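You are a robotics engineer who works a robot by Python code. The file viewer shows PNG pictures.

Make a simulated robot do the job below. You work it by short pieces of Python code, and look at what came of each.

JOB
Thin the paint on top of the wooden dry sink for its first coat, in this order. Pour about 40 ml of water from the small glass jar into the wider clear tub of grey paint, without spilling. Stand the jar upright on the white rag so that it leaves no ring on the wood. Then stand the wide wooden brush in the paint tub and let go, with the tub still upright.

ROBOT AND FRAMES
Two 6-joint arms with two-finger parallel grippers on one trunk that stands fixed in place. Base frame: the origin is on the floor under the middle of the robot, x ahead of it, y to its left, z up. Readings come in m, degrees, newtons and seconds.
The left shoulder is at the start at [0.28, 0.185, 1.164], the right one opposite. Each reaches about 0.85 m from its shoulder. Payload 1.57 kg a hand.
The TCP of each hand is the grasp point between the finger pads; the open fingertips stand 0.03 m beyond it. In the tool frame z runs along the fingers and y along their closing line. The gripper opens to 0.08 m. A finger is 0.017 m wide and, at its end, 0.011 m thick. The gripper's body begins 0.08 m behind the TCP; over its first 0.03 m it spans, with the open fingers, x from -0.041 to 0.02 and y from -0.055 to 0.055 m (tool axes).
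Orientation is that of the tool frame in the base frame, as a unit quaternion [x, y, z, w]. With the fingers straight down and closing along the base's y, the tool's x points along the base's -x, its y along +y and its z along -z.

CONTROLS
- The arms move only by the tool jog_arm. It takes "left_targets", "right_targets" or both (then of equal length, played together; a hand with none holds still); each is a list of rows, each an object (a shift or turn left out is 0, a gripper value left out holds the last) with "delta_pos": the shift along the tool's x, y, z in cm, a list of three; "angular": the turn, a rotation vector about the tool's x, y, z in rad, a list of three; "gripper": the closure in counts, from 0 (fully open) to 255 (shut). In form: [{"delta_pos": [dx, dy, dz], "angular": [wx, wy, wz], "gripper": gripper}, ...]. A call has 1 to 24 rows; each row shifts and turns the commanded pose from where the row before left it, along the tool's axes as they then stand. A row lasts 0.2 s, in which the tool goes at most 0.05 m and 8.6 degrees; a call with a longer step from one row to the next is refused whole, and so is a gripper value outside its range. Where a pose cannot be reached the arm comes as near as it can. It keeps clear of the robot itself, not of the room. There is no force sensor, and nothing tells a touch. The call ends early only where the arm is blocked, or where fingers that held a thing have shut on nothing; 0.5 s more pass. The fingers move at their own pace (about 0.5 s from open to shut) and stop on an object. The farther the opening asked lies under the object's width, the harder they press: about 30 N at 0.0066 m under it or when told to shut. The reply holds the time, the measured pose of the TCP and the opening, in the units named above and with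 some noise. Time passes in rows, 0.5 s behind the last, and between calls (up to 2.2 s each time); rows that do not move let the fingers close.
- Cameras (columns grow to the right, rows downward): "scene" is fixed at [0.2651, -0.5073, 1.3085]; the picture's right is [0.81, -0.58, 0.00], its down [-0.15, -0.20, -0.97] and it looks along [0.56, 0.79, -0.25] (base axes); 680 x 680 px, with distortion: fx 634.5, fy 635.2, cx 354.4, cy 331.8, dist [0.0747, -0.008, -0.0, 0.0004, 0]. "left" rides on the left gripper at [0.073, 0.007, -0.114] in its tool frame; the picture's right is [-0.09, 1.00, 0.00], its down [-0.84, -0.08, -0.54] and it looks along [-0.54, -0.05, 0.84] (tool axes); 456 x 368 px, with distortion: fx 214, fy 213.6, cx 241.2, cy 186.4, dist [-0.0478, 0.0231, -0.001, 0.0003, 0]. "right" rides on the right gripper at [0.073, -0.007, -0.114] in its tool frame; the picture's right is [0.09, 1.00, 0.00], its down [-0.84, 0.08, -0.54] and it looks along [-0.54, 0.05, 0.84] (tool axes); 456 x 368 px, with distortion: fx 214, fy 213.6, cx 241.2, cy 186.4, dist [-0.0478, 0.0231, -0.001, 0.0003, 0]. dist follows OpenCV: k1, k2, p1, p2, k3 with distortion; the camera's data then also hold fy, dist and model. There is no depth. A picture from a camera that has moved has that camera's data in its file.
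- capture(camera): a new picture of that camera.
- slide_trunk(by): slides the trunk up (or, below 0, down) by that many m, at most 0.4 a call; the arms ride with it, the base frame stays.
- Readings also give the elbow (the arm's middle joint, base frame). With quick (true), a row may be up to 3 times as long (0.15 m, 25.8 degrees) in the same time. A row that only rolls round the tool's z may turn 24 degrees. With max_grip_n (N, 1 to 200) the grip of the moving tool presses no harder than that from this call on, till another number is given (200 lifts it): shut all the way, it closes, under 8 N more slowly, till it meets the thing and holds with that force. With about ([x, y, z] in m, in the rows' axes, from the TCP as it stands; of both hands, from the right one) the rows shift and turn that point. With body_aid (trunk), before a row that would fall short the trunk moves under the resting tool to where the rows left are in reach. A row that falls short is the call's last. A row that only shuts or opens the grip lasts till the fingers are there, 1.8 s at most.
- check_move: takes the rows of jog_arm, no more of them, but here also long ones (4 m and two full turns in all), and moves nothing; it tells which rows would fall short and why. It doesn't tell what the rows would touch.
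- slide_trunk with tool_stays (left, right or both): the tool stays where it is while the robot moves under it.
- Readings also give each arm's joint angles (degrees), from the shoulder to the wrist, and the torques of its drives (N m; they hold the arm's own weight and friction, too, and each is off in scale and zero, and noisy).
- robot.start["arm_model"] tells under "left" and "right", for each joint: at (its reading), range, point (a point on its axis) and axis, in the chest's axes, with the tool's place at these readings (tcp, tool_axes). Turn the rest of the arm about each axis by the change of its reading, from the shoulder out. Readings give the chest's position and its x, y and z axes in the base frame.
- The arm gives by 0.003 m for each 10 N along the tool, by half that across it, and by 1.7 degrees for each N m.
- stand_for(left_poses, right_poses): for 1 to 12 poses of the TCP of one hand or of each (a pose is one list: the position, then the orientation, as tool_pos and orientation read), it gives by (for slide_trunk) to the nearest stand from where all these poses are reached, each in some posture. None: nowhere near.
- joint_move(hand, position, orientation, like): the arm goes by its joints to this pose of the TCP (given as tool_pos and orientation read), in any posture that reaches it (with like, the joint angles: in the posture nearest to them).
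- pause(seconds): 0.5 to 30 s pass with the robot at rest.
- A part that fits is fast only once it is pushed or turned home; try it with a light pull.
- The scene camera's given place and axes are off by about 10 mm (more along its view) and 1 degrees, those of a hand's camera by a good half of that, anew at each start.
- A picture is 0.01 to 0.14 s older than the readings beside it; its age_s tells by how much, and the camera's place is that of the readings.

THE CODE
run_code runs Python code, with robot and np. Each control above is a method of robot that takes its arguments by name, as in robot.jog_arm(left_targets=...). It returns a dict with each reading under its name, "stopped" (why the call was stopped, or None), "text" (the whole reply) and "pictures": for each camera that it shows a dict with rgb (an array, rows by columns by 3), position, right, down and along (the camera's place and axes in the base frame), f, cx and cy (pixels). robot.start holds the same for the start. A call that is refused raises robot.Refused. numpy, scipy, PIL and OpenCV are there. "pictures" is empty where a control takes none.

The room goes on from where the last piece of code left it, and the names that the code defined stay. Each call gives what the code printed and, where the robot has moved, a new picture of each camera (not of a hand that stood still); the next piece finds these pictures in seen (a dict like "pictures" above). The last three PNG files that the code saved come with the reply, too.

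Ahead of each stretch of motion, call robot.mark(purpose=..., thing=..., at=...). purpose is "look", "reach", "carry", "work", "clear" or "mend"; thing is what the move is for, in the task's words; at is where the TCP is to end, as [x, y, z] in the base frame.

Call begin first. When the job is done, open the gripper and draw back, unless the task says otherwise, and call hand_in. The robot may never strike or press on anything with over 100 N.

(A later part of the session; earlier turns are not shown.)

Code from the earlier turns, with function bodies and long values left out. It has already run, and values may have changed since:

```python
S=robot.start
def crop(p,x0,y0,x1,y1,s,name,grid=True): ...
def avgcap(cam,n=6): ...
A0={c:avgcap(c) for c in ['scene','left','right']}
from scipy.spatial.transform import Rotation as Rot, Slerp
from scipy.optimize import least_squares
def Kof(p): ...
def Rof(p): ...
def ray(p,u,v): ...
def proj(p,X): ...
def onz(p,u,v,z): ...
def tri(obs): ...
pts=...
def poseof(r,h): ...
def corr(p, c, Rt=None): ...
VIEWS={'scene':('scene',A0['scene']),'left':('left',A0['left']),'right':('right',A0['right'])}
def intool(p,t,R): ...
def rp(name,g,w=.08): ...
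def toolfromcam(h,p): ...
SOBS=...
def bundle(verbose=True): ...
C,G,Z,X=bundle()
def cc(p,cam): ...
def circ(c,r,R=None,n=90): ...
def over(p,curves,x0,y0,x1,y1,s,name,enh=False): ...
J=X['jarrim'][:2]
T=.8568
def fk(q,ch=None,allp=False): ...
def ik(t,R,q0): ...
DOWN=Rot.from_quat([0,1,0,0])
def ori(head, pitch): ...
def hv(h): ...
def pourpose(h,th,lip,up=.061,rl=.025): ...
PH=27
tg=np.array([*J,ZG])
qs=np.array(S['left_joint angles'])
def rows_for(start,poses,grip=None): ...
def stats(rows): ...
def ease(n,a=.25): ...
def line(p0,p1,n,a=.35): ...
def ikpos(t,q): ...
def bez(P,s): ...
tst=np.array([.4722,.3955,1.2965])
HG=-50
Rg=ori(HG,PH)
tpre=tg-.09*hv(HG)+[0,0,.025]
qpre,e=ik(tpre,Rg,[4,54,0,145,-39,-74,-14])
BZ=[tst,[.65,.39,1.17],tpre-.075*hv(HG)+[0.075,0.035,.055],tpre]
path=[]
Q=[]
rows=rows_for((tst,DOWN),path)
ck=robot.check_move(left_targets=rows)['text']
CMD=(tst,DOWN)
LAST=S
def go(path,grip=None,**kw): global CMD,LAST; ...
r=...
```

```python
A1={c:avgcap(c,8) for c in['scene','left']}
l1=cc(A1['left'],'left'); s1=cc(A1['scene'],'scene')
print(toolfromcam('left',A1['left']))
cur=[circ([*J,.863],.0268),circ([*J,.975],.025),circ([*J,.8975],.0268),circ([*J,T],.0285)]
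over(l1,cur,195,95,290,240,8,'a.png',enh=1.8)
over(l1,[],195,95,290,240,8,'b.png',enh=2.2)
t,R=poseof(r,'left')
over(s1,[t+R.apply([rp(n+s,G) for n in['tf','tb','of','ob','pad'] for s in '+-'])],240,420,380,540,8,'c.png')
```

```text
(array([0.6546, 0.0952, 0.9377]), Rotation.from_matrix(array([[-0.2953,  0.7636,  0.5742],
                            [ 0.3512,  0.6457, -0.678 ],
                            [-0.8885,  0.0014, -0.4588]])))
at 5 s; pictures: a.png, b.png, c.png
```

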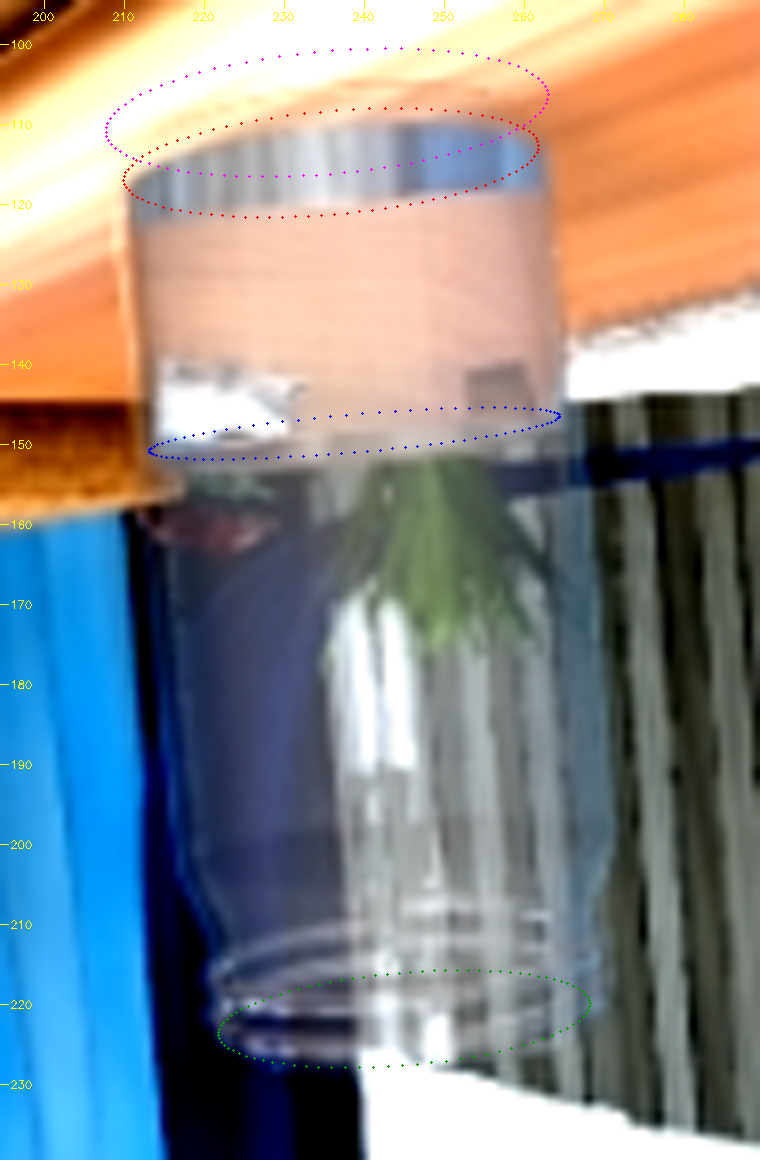

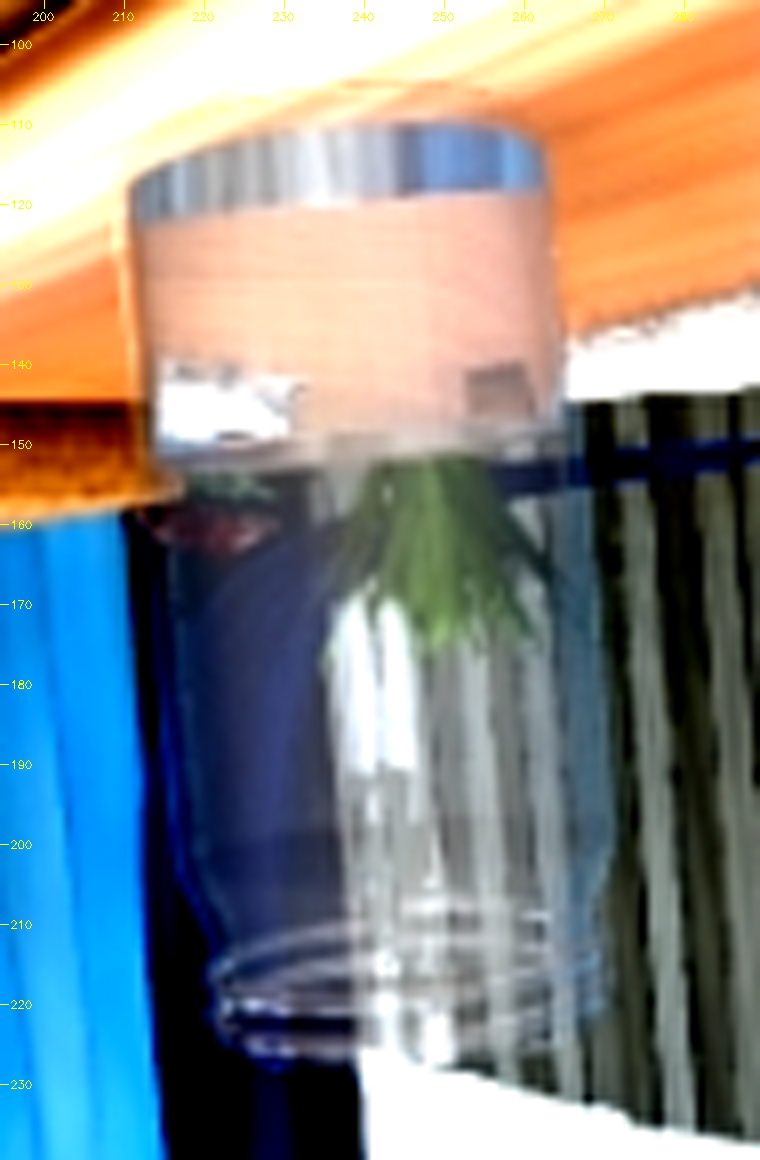

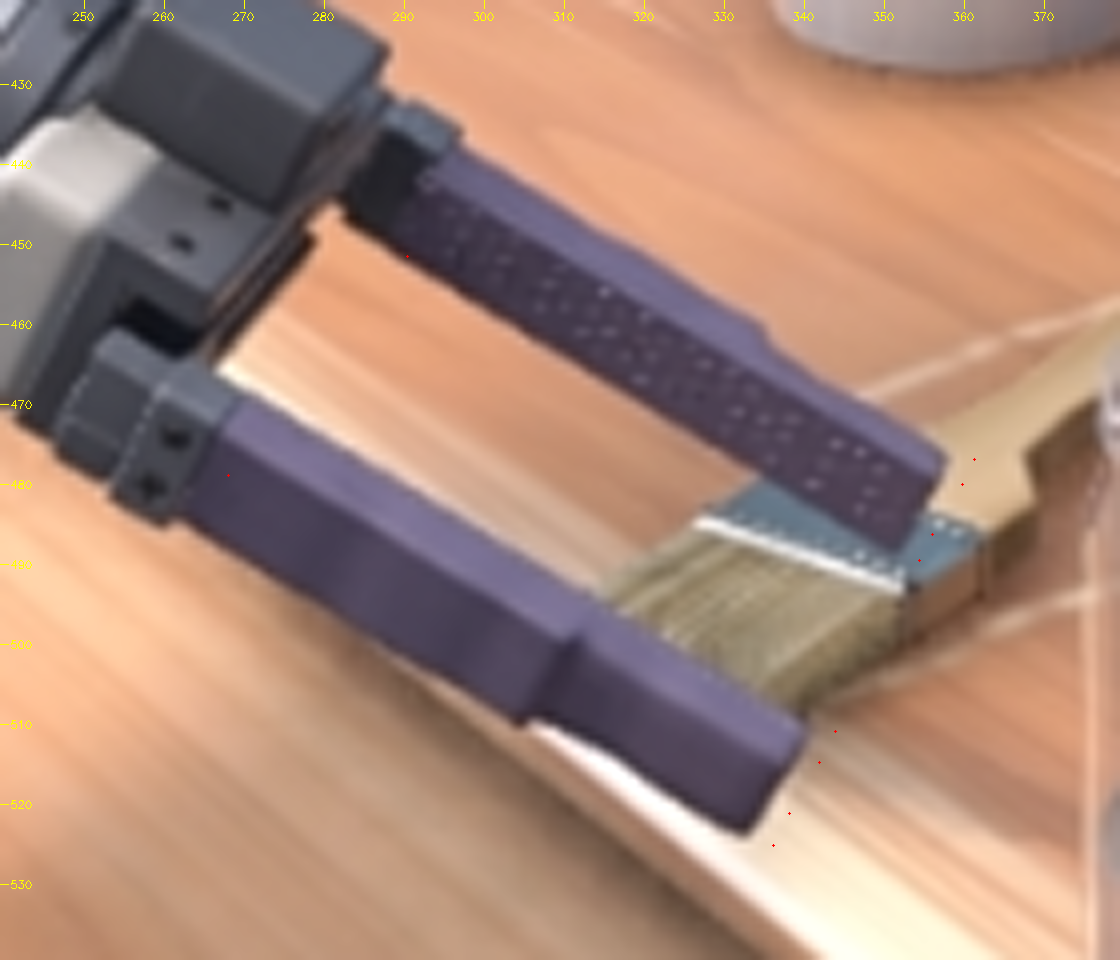

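```python
over(l1,[np.array([X[k] for k in['ragNL','ragNR','ragFL','ragFR','sp1','sp2','briR','ferR2','briL','s2']])],115,115,345,175,6,'a.png')
over(l1,[np.array([X[k] for k in['ragNL','ragNR','ragFL','ragFR','sp1','sp2','briR','ferR2','briL','s2']])],330,0,456,130,7,'b.png')
VIEWS['l1']=('left',A1['left'])
pts['jarrim']['l1']=(245.3,221.0); pts['jarrim']['scene']=(399.7,466.2)
pts['wtop']={'scene':(399.2,524.2),'l1':(239.6,150.4)}
pts['wbot']={'scene':(399.2,549.7),'l1':(237,116.6)}
SOBS.append((toolfromcam('left',A1['left']),.08,{'tf+':(351.5,488.7),'tb+':(356.7,479.2),'ob+':(358,476.5),'of-':(332.8,524.3),'tb-':(340.7,510),'ob-':(339,513.8),'pad+':(287.3,450.3)}))
C,G,Z,X=bundle()
```

```text
scene [  1.9719  -4.8921 -20.1975] [0.8551 0.0345 0.4783]
left [ 1.9623 -7.3063 -2.192 ] [0.3898 0.2078 0.2   ]
right [-0.1285 -1.9387  7.1525] [ 0.3172  0.6049 -0.1384]
[ 0.0188  0.0182  0.0331 -0.0889 -0.0696  0.0082  0.0291] {'T': np.float64(0.8593219940446419), 'F': np.float64(0.8721851974455883), None: 0} 0.0016401872371372916
tubrim [0.9356 0.4107 1.0073] [0.0025 0.0025 0.0019]
jarrim [0.7143 0.0247 0.9759] [0.0008 0.001  0.0008]
hend [0.899  0.2408 0.8695] [0.0024 0.0024 0.002 ]
s1 [1.0186 0.2715 0.8595] [0.003  0.0026 0.0018]
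s2 [1.0207 0.1675 0.8592] [0.0029 0.0024 0.0017]
ragNL [ 0.8798 -0.0347  0.8618] [0.0023 0.0017 0.0018]
ragFL [ 0.997  -0.0255  0.8663] [0.0039 0.0027 0.0026]
ragFR [ 1.0023 -0.1631  0.8656] [0.0029 0.0016 0.0019]
ragNR [ 0.8895 -0.1682  0.8608] [0.0023 0.0015 0.0018]
paint [0.9334 0.4104 0.8963] [0.003  0.0029 0.0022]
ferL [0.7543 0.2186 0.8723] [0.0018 0.002  0.0015]
ferR [0.7688 0.1738 0.8722] [0.0021 0.0026 0.0018]
briL [0.681  0.1939 0.8671] [0.0027 0.0043 0.0032]
briR [0.696  0.1493 0.8651] [0.0025 0.0036 0.0029]
d1 [ 0.3794  0.2198 -0.0041] [0.004  0.0035 0.0135]
d2 [0.4039 0.6581 0.0087] [0.0043 0.0062 0.0131]
d3 [ 0.4234 -0.1074  0.0031] [0.0041 0.0037 0.0144]
d4 [ 0.3934 -0.5442  0.0169] [0.0046 0.0074 0.0163]
n1 [0.3605 0.4029 0.0012] [0.0041 0.0035 0.0029]
n2 [0.3521 0.6947 0.0014] [0.0042 0.0037 0.0029]
n3 [ 0.3799 -0.1392  0.0011] [0.004  0.0033 0.0029]
sp1 [ 0.7855 -0.2228  0.885 ] [0.0021 0.0013 0.0017]
sp2 [ 0.8419 -0.2243  0.8878] [0.0022 0.0014 0.0018]
tc [0.6798 0.6273 0.8524] [0.0021 0.0029 0.0023]
tc2 [0.5674 0.6388 0.7908] [0.0025 0.003  0.0026]
ferL2 [0.7289 0.2106 0.872 ] [0.0022 0.0028 0.0018]
ferR2 [0.7442 0.1652 0.8722] [0.0021 0.0026 0.0018]
wtop [0.7147 0.0247 0.8994] [0.0009 0.0011 0.0007]
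wbot [0.7151 0.0248 0.8642] [0.0009 0.0011 0.0007]
{('sp1', 'right'): [-0.3, 2.0], ('tc2', 'left'): [-0.1, 3.4], ('tf-', 'right'): [0.1, -1.2], ('tf+', 'right'): [-0.8, -1.2], ('ob-', 'S0'): [-1.5, -0.9], ('tf-', 'S1'): [-0.2, -1.2], ('ob-', 'S1'): [-0.8, -1.3]}
at 5 s; pictures: a.png, b.png
```

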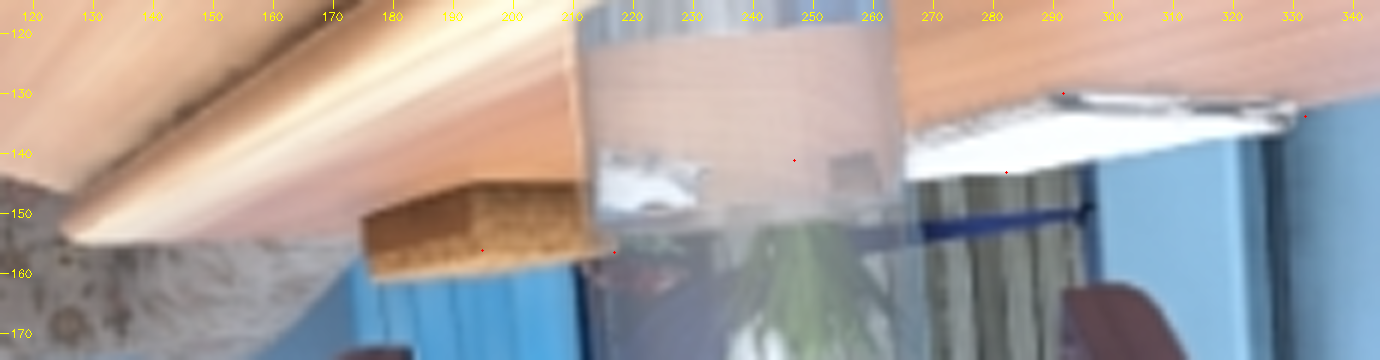

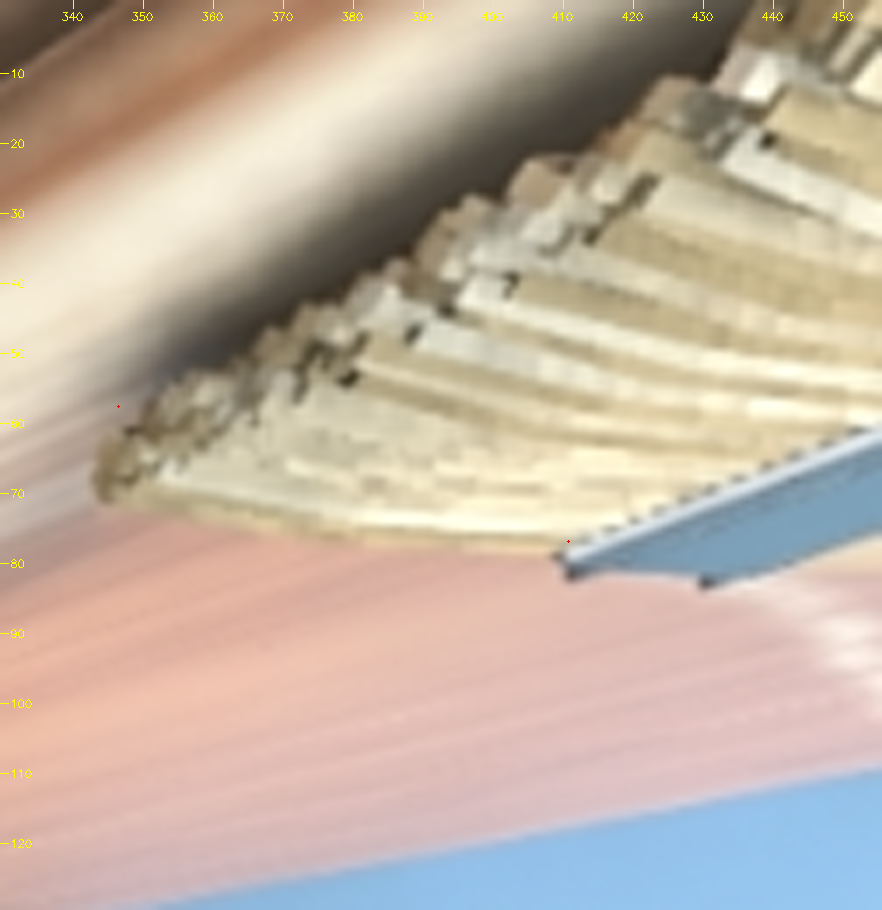

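```python
pts['ferR2']['l1']=(410.3,80.5); pts['ragFL']['l1']=(330,135.8); pts['ragNL']['l1']=(290.5,130.5)
C,G,Z,X=bundle(False); print(Z,X['wtop'],X['wbot'],X['jarrim'],X['tubrim'],X['paint'])
J=(X['wtop']+X['wbot']+X['jarrim'])[:2]/3; T=Z['T']; ZG=.917
tg=np.array([*J,ZG])
path=[(bez([CMD[0],tg-.04*hv(HG)+[0,0,.005],tg],s),Rg) for s in ease(7,.4)]
robot.mark(purpose='reach',thing='small glass jar',at=tg.tolist())
r=go(path+[path[-1]]*2,grip=[0]*8+[255],max_grip_n=22)
```

```text
{'T': np.float64(0.8597566952892868), 'F': np.float64(0.8724729447717778), None: 0} [0.7147 0.0247 0.8994] [0.7151 0.0248 0.8642] [0.7143 0.0246 0.9759] [0.9355 0.4104 1.0075] [0.9335 0.41   0.8966]
stopped None clock 8.9 pos [0.7151 0.0238 0.9146] err mm [ 0.4 -0.9 -2.4] deg [0.14 0.07 0.26] w 0.0588 q [-1.5, 57.7, 0.0, 127.5, -46.4, -66.4, -4.3] tau [0.05, -10.51, -0.16, -1.92, -0.06, -1.89, 0.03] chest [0.2794, -0.0003, 1.164]
at 9 s; pictures: scene, left
```

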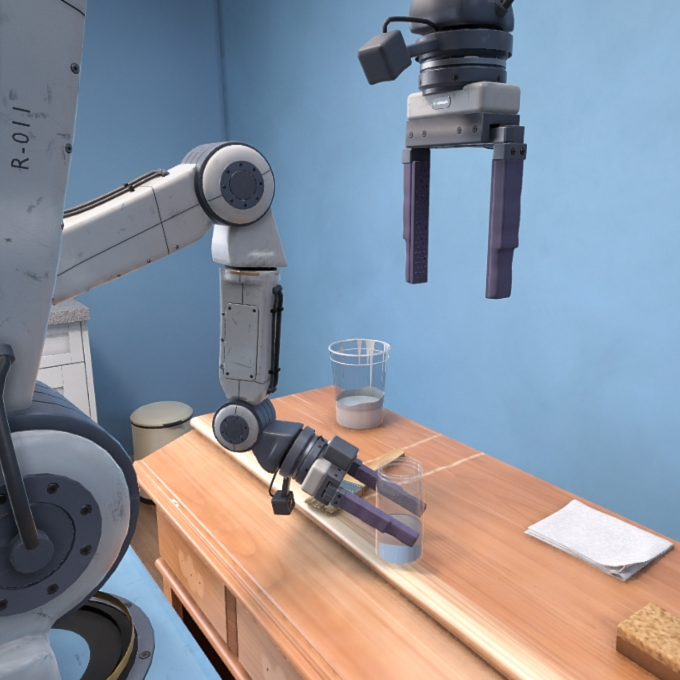

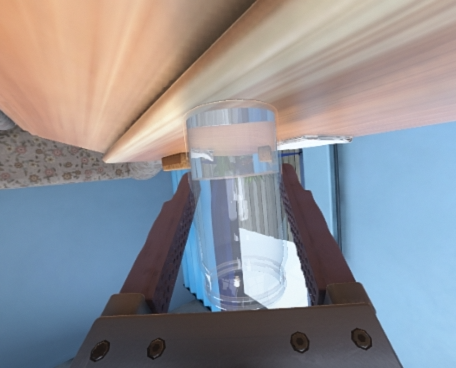

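```python
A2={c:avgcap(c,10) for c in['scene','left']}
l2=cc(A2['left'],'left'); s2=cc(A2['scene'],'scene')
tG,RG=toolfromcam('left',A2['left']); print(tG,np.degrees((RG*Rg.inv()).as_rotvec()))
cur=[circ([*J,.8642],.0272),circ([*J,.976],.025),circ([*J,.8994],.0272),circ([*J,T],.0296)]
over(l2,cur,175,90,300,200,9,'a.png',enh=1.8)
over(l2,cur,180,200,305,320,9,'b.png',enh=1.8)
over(l2,[],165,90,315,320,5,'c.png',enh=1.5)
```

```text
[0.7141 0.0231 0.9162] [0.2012 0.0597 0.1383]
at 9 s; pictures: a.png, b.png, c.png
```

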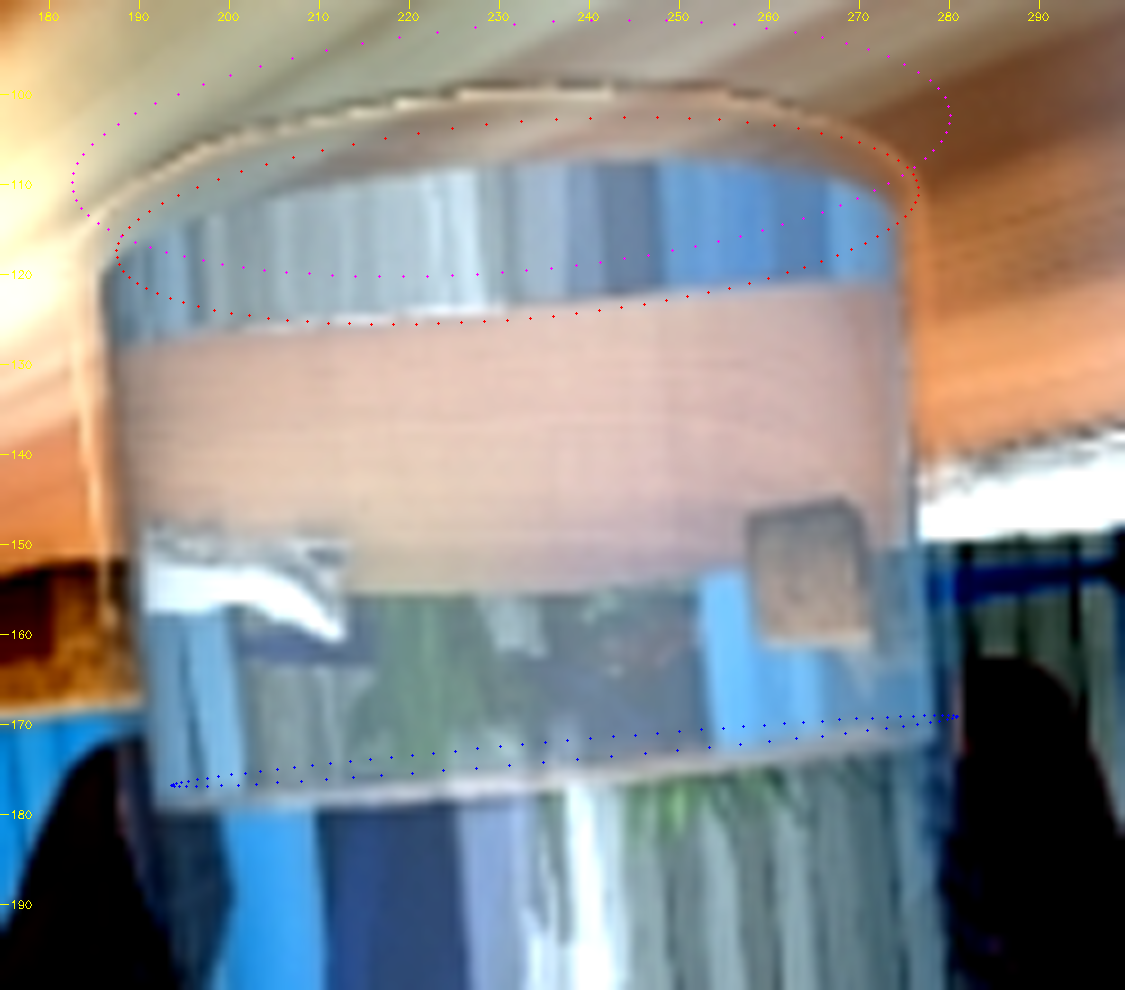

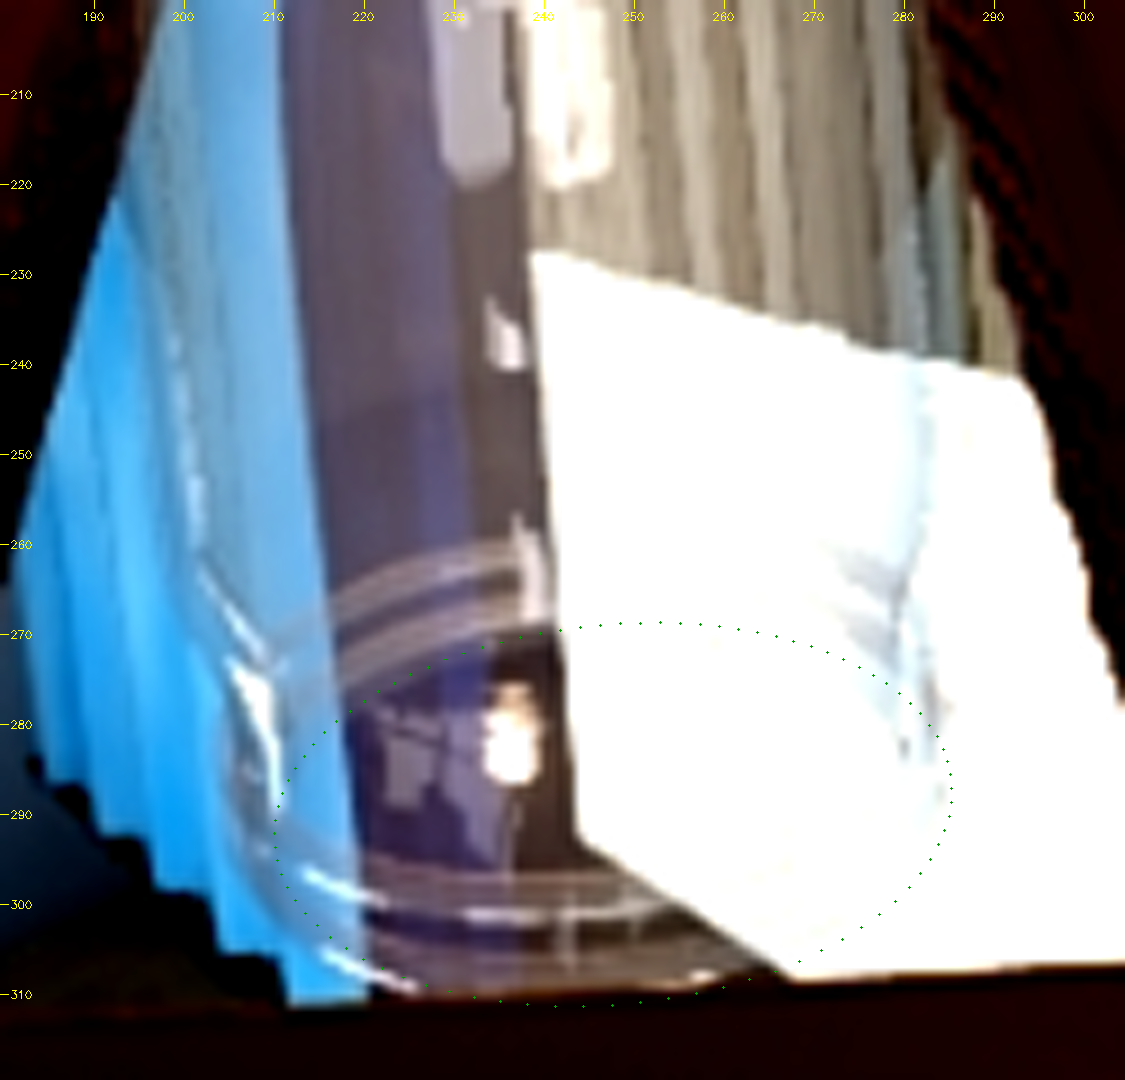

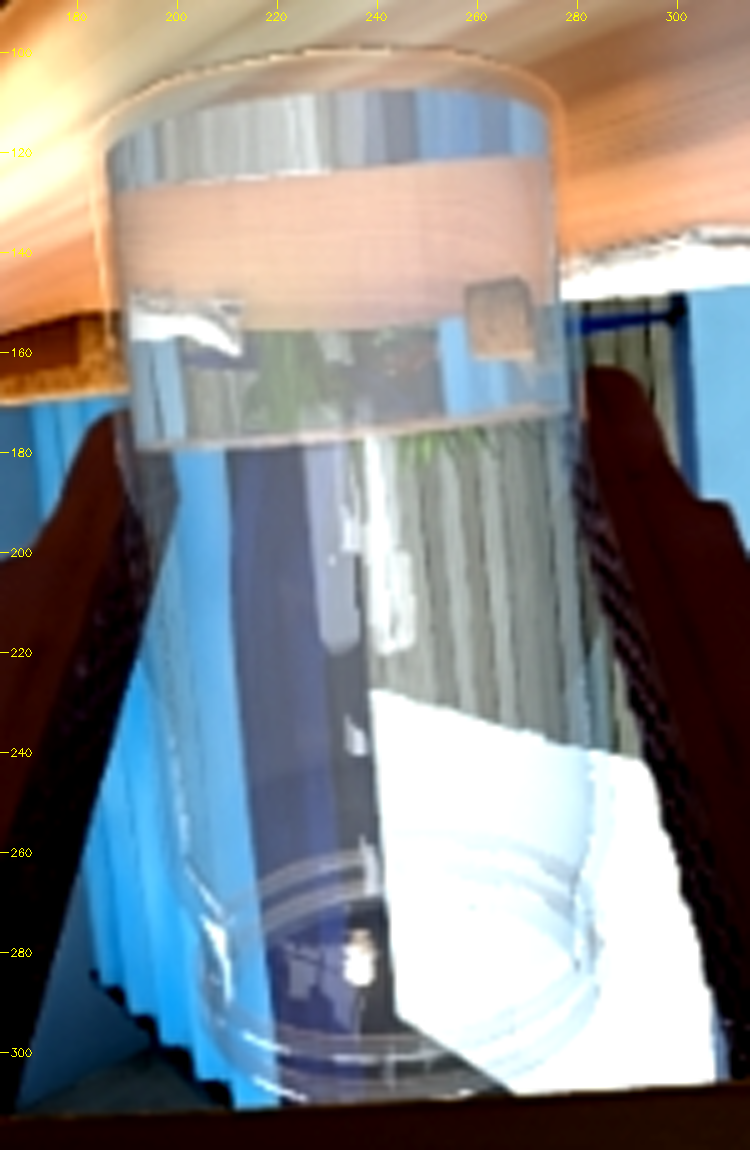

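```python
def fitcyl(p,sil,bot,top,c0,Rj=None):
    def f(x):
        c=np.array([x[0],x[1]]); r=[]
        for uv in sil:
            d=ray(p,*uv)[:2]; d/=np.linalg.norm(d); o=c-p['position'][:2]; r.append((abs(o[0]*d[1]-o[1]*d[0])-x[2])/.0003)
        for z,L in((x[3],bot),(x[4],top)):
            cv=proj(p,circ([*c,z],x[2],n=3000)); near=np.linalg.norm(circ([*c,z],x[2],n=3000)[:,:2]-p['position'][:2],axis=1)<np.linalg.norm(c-p['position'][:2])-.005
            cv=cv[near]; o=np.argsort(cv[:,0])
            for u,v in L: r.append((np.interp(u,cv[o,0],cv[o,1])-v)/.5)
        return np.r_[r,(c-c0)/.002]
    s=least_squares(f,[*c0,.027,p['position'][2]-.035,p['position'][2]],x_scale=.001,diff_step=1e-5); return s.x,s.fun.round(1)
x,e=fitcyl(l2,[(186,121),(192,178),(274.2,115),(278.3,171)],[(200,112.3),(220,108.7),(245,107),(265,108.7)],[(235,176),(210,178),(260,173.7)],J)
print(x,e,np.pi*x[2]**2*(x[4]-x[3])*1e6); W0=x
RI=x[2]; HB=x[3]-tG[2]; HT=.9765-tG[2]
gx,gy,gz=np.meshgrid(np.arange(-.03,.03,.0005)+.00025,np.arange(-.03,.03,.0005)+.00025,np.arange(HB,HT,.0005)+.00025,indexing='ij')
def keep(th,rn=.0228,head=0):
    rr=np.interp(gz,[HB,.955-tG[2],.963-tG[2],HT],[RI,RI,rn,rn]); a=np.radians(th)
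    return ((gx**2+gy**2<rr**2)&(gz*np.cos(a)-gx*np.sin(a)<HT*np.cos(a)-rn*np.sin(a)+head)).sum()*.05**3
for th in range(68,88,2): print(th,[round(keep(th,rn),1) for rn in(.0228,.025,RI)],round(keep(th,.0228,.002),1))
U=np.array([.9347,.4102]); ZR=1.009
HP=12
def box(x0,x1,y0,y1,z0,z1,n=7): return np.array(np.meshgrid(np.linspace(x0,x1,n),np.linspace(y0,y1,n),np.linspace(z0,z1,n))).reshape(3,-1).T
def handpts(w): return np.vstack([box(-.041,.02,-.055,.055,-.11,-.08),box(-.06,.025,-.05,.05,-.14,-.09),box(-.009,.009,w/2,w/2+.016,-.08,.03),box(-.009,.009,-w/2-.016,-w/2,-.08,.03),box(.06,.095,-.01,.025,-.155,-.112),box(-.04,.04,-.04,.04,-.26,-.14)])
JP=Rg.inv().apply(np.vstack([circ([0,0,z],.03 if z<.042 else .027,n=24) for z in np.linspace(-.056,.06,12)]))
TUBP=np.vstack([circ([*U,z],np.interp(z,[T,ZR],[.045,.059]),n=60) for z in np.linspace(T,ZR,10)])
from scipy.spatial import cKDTree
KT=cKDTree(TUBP)
def clr(p,P): return KT.query(p[0]+p[1].apply(P))[0].min()
LIP=np.array([*U,ZR+.033])-.012*hv(HP+90)-.004*hv(HP)
def pp(th):
    k=np.clip((72-th)/72,0,1); return pourpose(HP,th,LIP+np.array([0,0,.045])*k-hv(HP+90)*.09*k**1.3,up=.06,rl=.024)
q=[15,40,0,90,0,-20,0]
for th in(0,10,20,30,40,50,60,70,76,82,86):
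    p=pp(th); q,e=ik(*p,q); print(th,p[0],q.round(0),round(clr(p,handpts(.06)),3),round(clr(p,JP),3))
```

```text
[0.7136 0.0239 0.0269 0.8662 0.9003] [ 0.  -0.1  0.  -0.   0.5 -0.4 -0.2  0.1  0.1  0.  -0.2 -0.5 -0.4] 77.76693932996973
68 [np.float64(120.6), np.float64(110.7), np.float64(102.1)] 131.3
70 [np.float64(108.9), np.float64(98.7), np.float64(89.9)] 119.7
72 [np.float64(96.9), np.float64(86.7), np.float64(78.0)] 107.8
74 [np.float64(85.1), np.float64(74.9), np.float64(66.3)] 95.9
76 [np.float64(73.5), np.float64(63.3), np.float64(54.9)] 83.9
78 [np.float64(62.1), np.float64(52.3), np.float64(44.2)] 72.3
80 [np.float64(51.2), np.float64(41.8), np.float64(34.1)] 61.0
82 [np.float64(40.8), np.float64(31.9), np.float64(24.7)] 50.2
84 [np.float64(31.1), np.float64(22.8), np.float64(16.3)] 39.9
86 [np.float64(22.1), np.float64(14.6), np.float64(9.0)] 30.3
0 [0.957  0.2861 1.027 ] [  7.  51.   0.  89.  12. -21.  -9.] 0.022 0.038
10 [0.9558 0.2918 1.0258] [ 10.  51.   0.  90.  -9. -22.  18.] 0.017 0.034
20 [0.9545 0.2978 1.0263] [ 13.  52.   0.  90. -26. -25.  41.] 0.012 0.028
30 [0.9531 0.3043 1.0283] [ 16.  53.   0.  89. -37. -30.  58.] 0.006 0.022
40 [0.9516 0.3112 1.0315] [ 19.  54.   0.  88. -45. -36.  72.] 0.001 0.017
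50 [0.9501 0.3187 1.0356] [ 21.  56.   0.  87. -49. -43.  83.] 0.001 0.013
60 [0.9484 0.3265 1.0403] [ 23.  58.   0.  86. -52. -49.  92.] 0.001 0.01
70 [0.9469 0.3336 1.0453] [ 25.  60.   0.  84. -53. -55. 101.] 0.001 0.011
76 [0.9466 0.335  1.0508] [ 25.  61.   0.  84. -52. -58. 106.] 0.0 0.015
82 [0.9463 0.3362 1.0574] [ 26.  61.   0.  83. -52. -62. 110.] 0.004 0.021
86 [0.9461 0.3374 1.0618] [ 26.  62.   0.  83. -51. -64. 113.] 0.003 0.024
at 9 s; pictures: none, as the robot has not moved
```

```python
def edges(x0,x1,y0,y1,z0,z1,n=25):
    P=box(x0,x1,y0,y1,z0,z1,n); m=sum((np.isclose(P[:,i],a)|np.isclose(P[:,i],b)).astype(int) for i,(a,b) in enumerate(((x0,x1),(y0,y1),(z0,z1)))); return P[m>=2]
over(s2,[tG+RG.apply(edges(-.041,-.018,-.02,.02,-.122,-.085)),tG+RG.apply(edges(-.019,.019,-.042,.042,-.122,-.08))],240,410,440,575,6,'a.png')
```

```text
at 9 s; pictures: a.png
```

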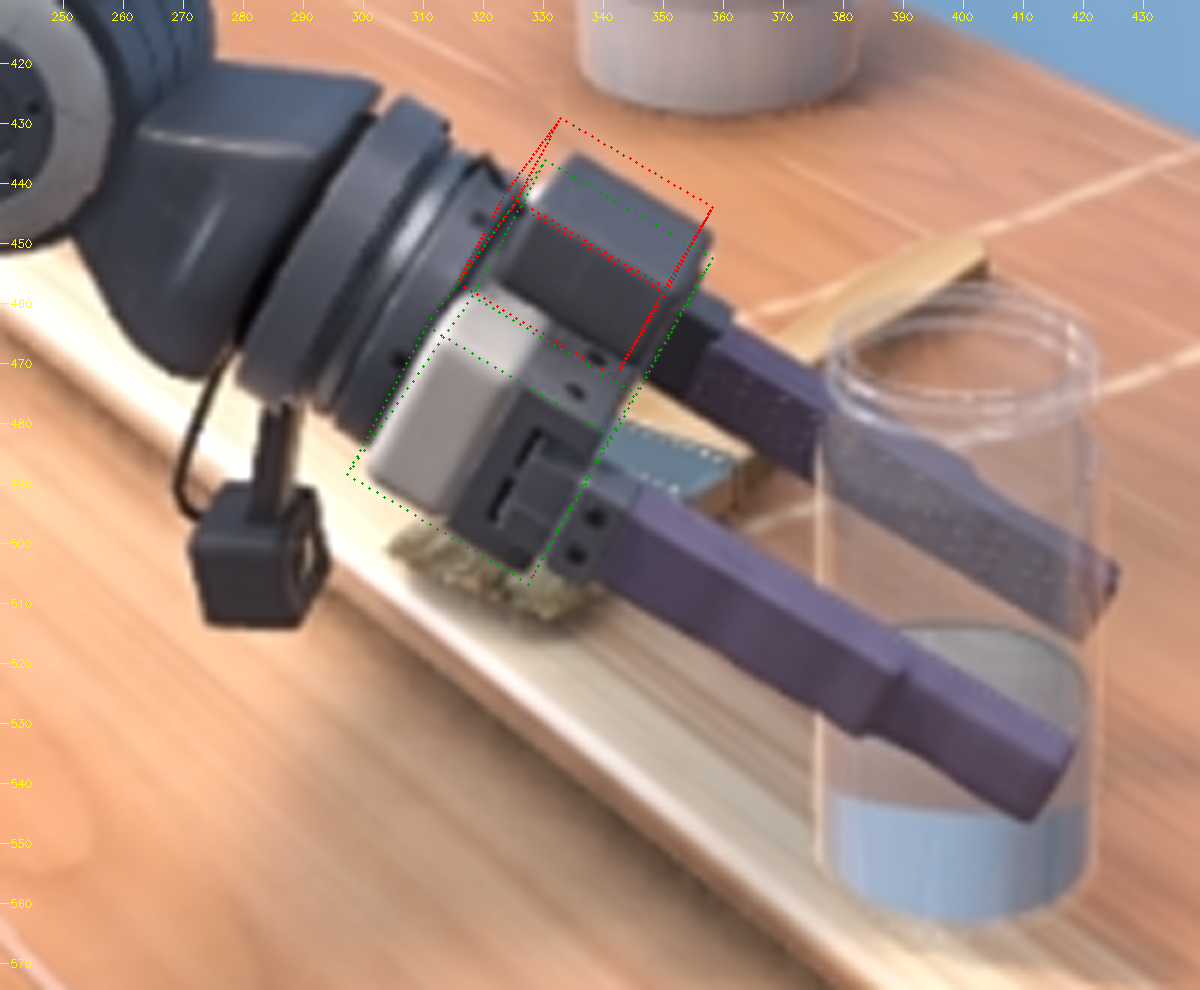

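```python
def handpts(w): return np.vstack([box(-.02,.02,-.042,.042,-.122,-.08),box(-.041,-.018,-.022,.022,-.122,-.083),box(-.009,.009,w/2,w/2+.015,-.085,.03,12),box(-.009,.009,-w/2-.015,-w/2,-.085,.03,12),box(.06,.095,-.01,.025,-.155,-.112)]+[circ([0,0,z],.04,n=20) for z in np.arange(-.26,-.13,.01)])
LIP=np.array([*U,ZR+.038])-.014*hv(HP+90)-.003*hv(HP)
def pp(th):
    k=np.clip((80-th)/80,0,1); return pourpose(HP,th,LIP+np.array([0,0,.06])*k-hv(HP+90)*.14*k**1.8,up=.06,rl=.024)
q=[15,40,0,90,0,-20,0]
for th in(0,10,20,30,40,50,60,70,76,82,86):
    p=pp(th); q,e=ik(*p,q); print(th,p[0],q.round(0),round(clr(p,handpts(.06)),3),round(clr(p,JP),3))
from scipy.interpolate import PchipInterpolator as PC, CubicSpline
def jarR(h,th): return Rot.from_rotvec(-hv(h)*np.radians(th))*ori(h,PH)
def pourpose(h,th,lip,up=.06,rl=.024):
    Rt=Rot.from_rotvec(-hv(h)*np.radians(th)); l=hv(h+90)
    return np.array(lip)-Rt.apply(l*rl+[0,0,up]),Rt*ori(h,PH)
# keyframes: row, x,y,z, heading, tilt
KF=np.array([[-1,*tg,HG,0],[0,*tg,HG,0],[3,tg[0]+.002,tg[1]+.002,ZG+.03,HG+1,0],[7,.76,.07,1.01,-34,0],[11,.85,.17,1.05,-11,2],[15,.925,.27,1.056,6,14],[19,*pp(40)[0],HP,40],[24,*pp(62)[0],HP,62],[25,*pp(62)[0],HP,62]])
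f=PC(KF[:,0],KF[:,1:]); path=[(v[:3],jarR(v[3],v[4])) for v in f(np.arange(1,25))]
q=LAST['left_joint angles']
for p in path:
    q,e=ik(*p,q); print(p[0],q.round(0),round(e,2),round(clr(p,handpts(.06)),3),round(clr(p,JP),3))
rows=rows_for(CMD,path); print(stats(rows)); print(robot.check_move(left_targets=rows)['text'])
Pz=np.array([tg,tg]+[p[0] for p in path]+[path[-1][0]]); print(np.abs(np.diff(Pz,2,axis=0)).max(0)/.04)
for th in(62,70,76,82,86):
    p=pp(th); print(th,round(clr(p,handpts(.06)),3),round(clr(p,JP),3))
```

```text
0 [0.9688 0.2355 1.047 ] [  1.  50.   0.  87.  30. -19. -23.] 0.077 0.089
10 [0.9646 0.2549 1.0446] [  6.  50.   0.  89.   2. -19.  10.] 0.059 0.074
20 [0.961  0.2722 1.0438] [ 10.  50.   0.  90. -21. -23.  38.] 0.044 0.059
30 [0.9577 0.2874 1.0445] [ 14.  51.   0.  90. -36. -28.  58.] 0.03 0.046
40 [0.9549 0.3008 1.0465] [ 17.  52.   0.  89. -45. -35.  73.] 0.019 0.035
50 [0.9524 0.3124 1.0493] [ 20.  54.   0.  88. -50. -41.  84.] 0.012 0.027
60 [0.9504 0.322  1.0528] [ 23.  56.   0.  86. -52. -48.  93.] 0.008 0.024
70 [0.9488 0.3295 1.0565] [ 24.  58.   0.  85. -53. -54. 102.] 0.008 0.023
76 [0.9481 0.3326 1.0588] [ 25.  60.   0.  84. -52. -58. 106.] 0.008 0.023
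82 [0.9477 0.3345 1.0624] [ 26.  61.   0.  83. -52. -61. 111.] 0.011 0.026
86 [0.9475 0.3357 1.0668] [ 26.  61.   0.  83. -51. -63. 114.] 0.014 0.03
[0.715  0.025  0.9221] [ -1.  56.   0. 128. -47. -66.  -3.] 0.0 0.317 0.358
[0.7157 0.0257 0.9338] [ -1.  54.   0. 129. -47. -65.  -2.] 0.0 0.317 0.355
[0.7167 0.0267 0.947 ] [ -1.  51.   0. 130. -47. -64.  -1.] 0.0 0.317 0.353
[0.7214 0.0313 0.9614] [ -1.  48.   0. 131. -46. -63.   0.] 0.0 0.313 0.346
[0.7317 0.0414 0.9784] [ -1.  45.   0. 132. -43. -61.   2.] 0.0 0.304 0.332
[0.7452 0.055  0.9955] [ -1.  42.   0. 132. -40. -59.   4.] 0.0 0.292 0.314
[0.76 0.07 1.01] [ -0.  39.   0. 132. -36. -56.   6.] 0.0 0.276 0.293
[0.7784 0.0894 1.0226] [  0.  38.   0. 130. -33. -53.   7.] 0.0 0.253 0.268
[0.8021 0.1151 1.0348] [  1.  36.   0. 128. -29. -49.   9.] 0.0 0.22 0.235
[0.8272 0.1431 1.0446] [  3.  36.   0. 124. -26. -44.  11.] 0.0 0.184 0.2
[0.85 0.17 1.05] [  4.  37.   0. 119. -22. -41.  12.] 0.0 0.15 0.167
[0.8712 0.1975 1.0524] [  6.  39.   0. 115. -20. -37.  14.] 0.0 0.118 0.135
[0.8924 0.2266 1.0543] [  8.  40.   0. 109. -20. -34.  18.] 0.0 0.086 0.104
[0.9111 0.2524 1.0556] [ 10.  43.   0. 104. -21. -32.  24.] 0.0 0.06 0.077
[0.925 0.27  1.056] [ 11.  45.   0. 100. -23. -30.  30.] 0.0 0.044 0.061
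[0.9357 0.2804 1.0545] [ 13.  46.   0.  97. -26. -30.  38.] 0.0 0.036 0.052
[0.9453 0.2884 1.0512] [ 14.  49.   0.  94. -30. -31.  48.] 0.0 0.03 0.046
[0.9522 0.295  1.048 ] [ 15.  51.   0.  92. -34. -34.  58.] 0.0 0.025 0.04
[0.9549 0.3008 1.0465] [ 17.  52.   0.  90. -37. -37.  66.] 0.0 0.019 0.035
[0.9544 0.3069 1.0472] [ 18.  53.   0.  90. -40. -40.  73.] 0.0 0.015 0.03
[0.9532 0.3131 1.0489] [ 20.  54.   0.  89. -43. -44.  80.] 0.0 0.011 0.027
[0.9517 0.3184 1.051 ] [ 21.  55.   0.  89. -45. -47.  85.] 0.0 0.009 0.025
[0.9505 0.3223 1.0528] [ 22.  56.   0.  88. -46. -49.  89.] 0.0 0.008 0.024
[0.95   0.3237 1.0535] [ 22.  56.   0.  88. -46. -50.  90.] 0.0 0.008 0.023
(24, np.float64(3.891162190969077), np.float64(7.451042409161933))
every row is in reach
[0.1384 0.2064 0.1667]
62 0.008 0.023
70 0.008 0.023
76 0.008 0.023
82 0.011 0.026
86 0.014 0.029
at 9 s; pictures: scene
```

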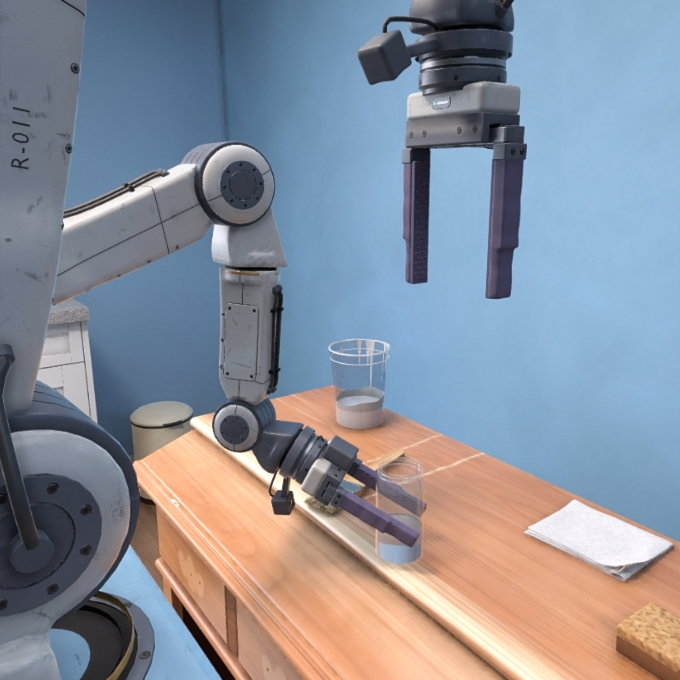

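```python
LIP[2]=ZR+.046
KF=np.array([[-1,*tg,HG,0],[0,*tg,HG,0],[3,tg[0]+.002,tg[1]+.002,ZG+.03,HG+1,0],[7,.76,.07,1.01,-34,0],[11,.85,.165,1.052,-11,1],[15,.922,.258,1.06,6,12],[19,*pp(35)[0][:2],1.06,HP,35],[24,*pp(55)[0],HP,55],[25,*pp(55)[0],HP,55]])
f=PC(KF[:,0],KF[:,1:]); path=[(v[:3],jarR(v[3],v[4])) for v in f(np.arange(1,25))]
robot.mark(purpose='carry',thing='small glass jar',at=path[-1][0].tolist())
r=go(path)
A3={c:avgcap(c,8) for c in['scene','left']}
l3=cc(A3['left'],'left'); s3=cc(A3['scene'],'scene')
def tubc(): return [circ([*U,T+.002],.044),circ([*U,1.0075],.0565),circ([*U,.8966],.045)]
over(l3,tubc(),0,0,456,368,3,'a.png')
over(s3,tubc(),290,270,450,440,7,'b.png')
```

```text
stopped None clock 14.1 pos [0.9532 0.317  1.0579] err mm [ 1.9 -0.5 -1.1] deg [0.01 0.01 0.  ] w 0.0588 q [20.7, 54.3, 0.0, 89.0, -44.7, -45.5, 83.8] tau [0.57, -13.01, -0.07, -7.92, 0.57, -1.93, 0.08] chest [0.2794, -0.0002, 1.164]
at 14 s; pictures: scene, left, a.png, b.png
```

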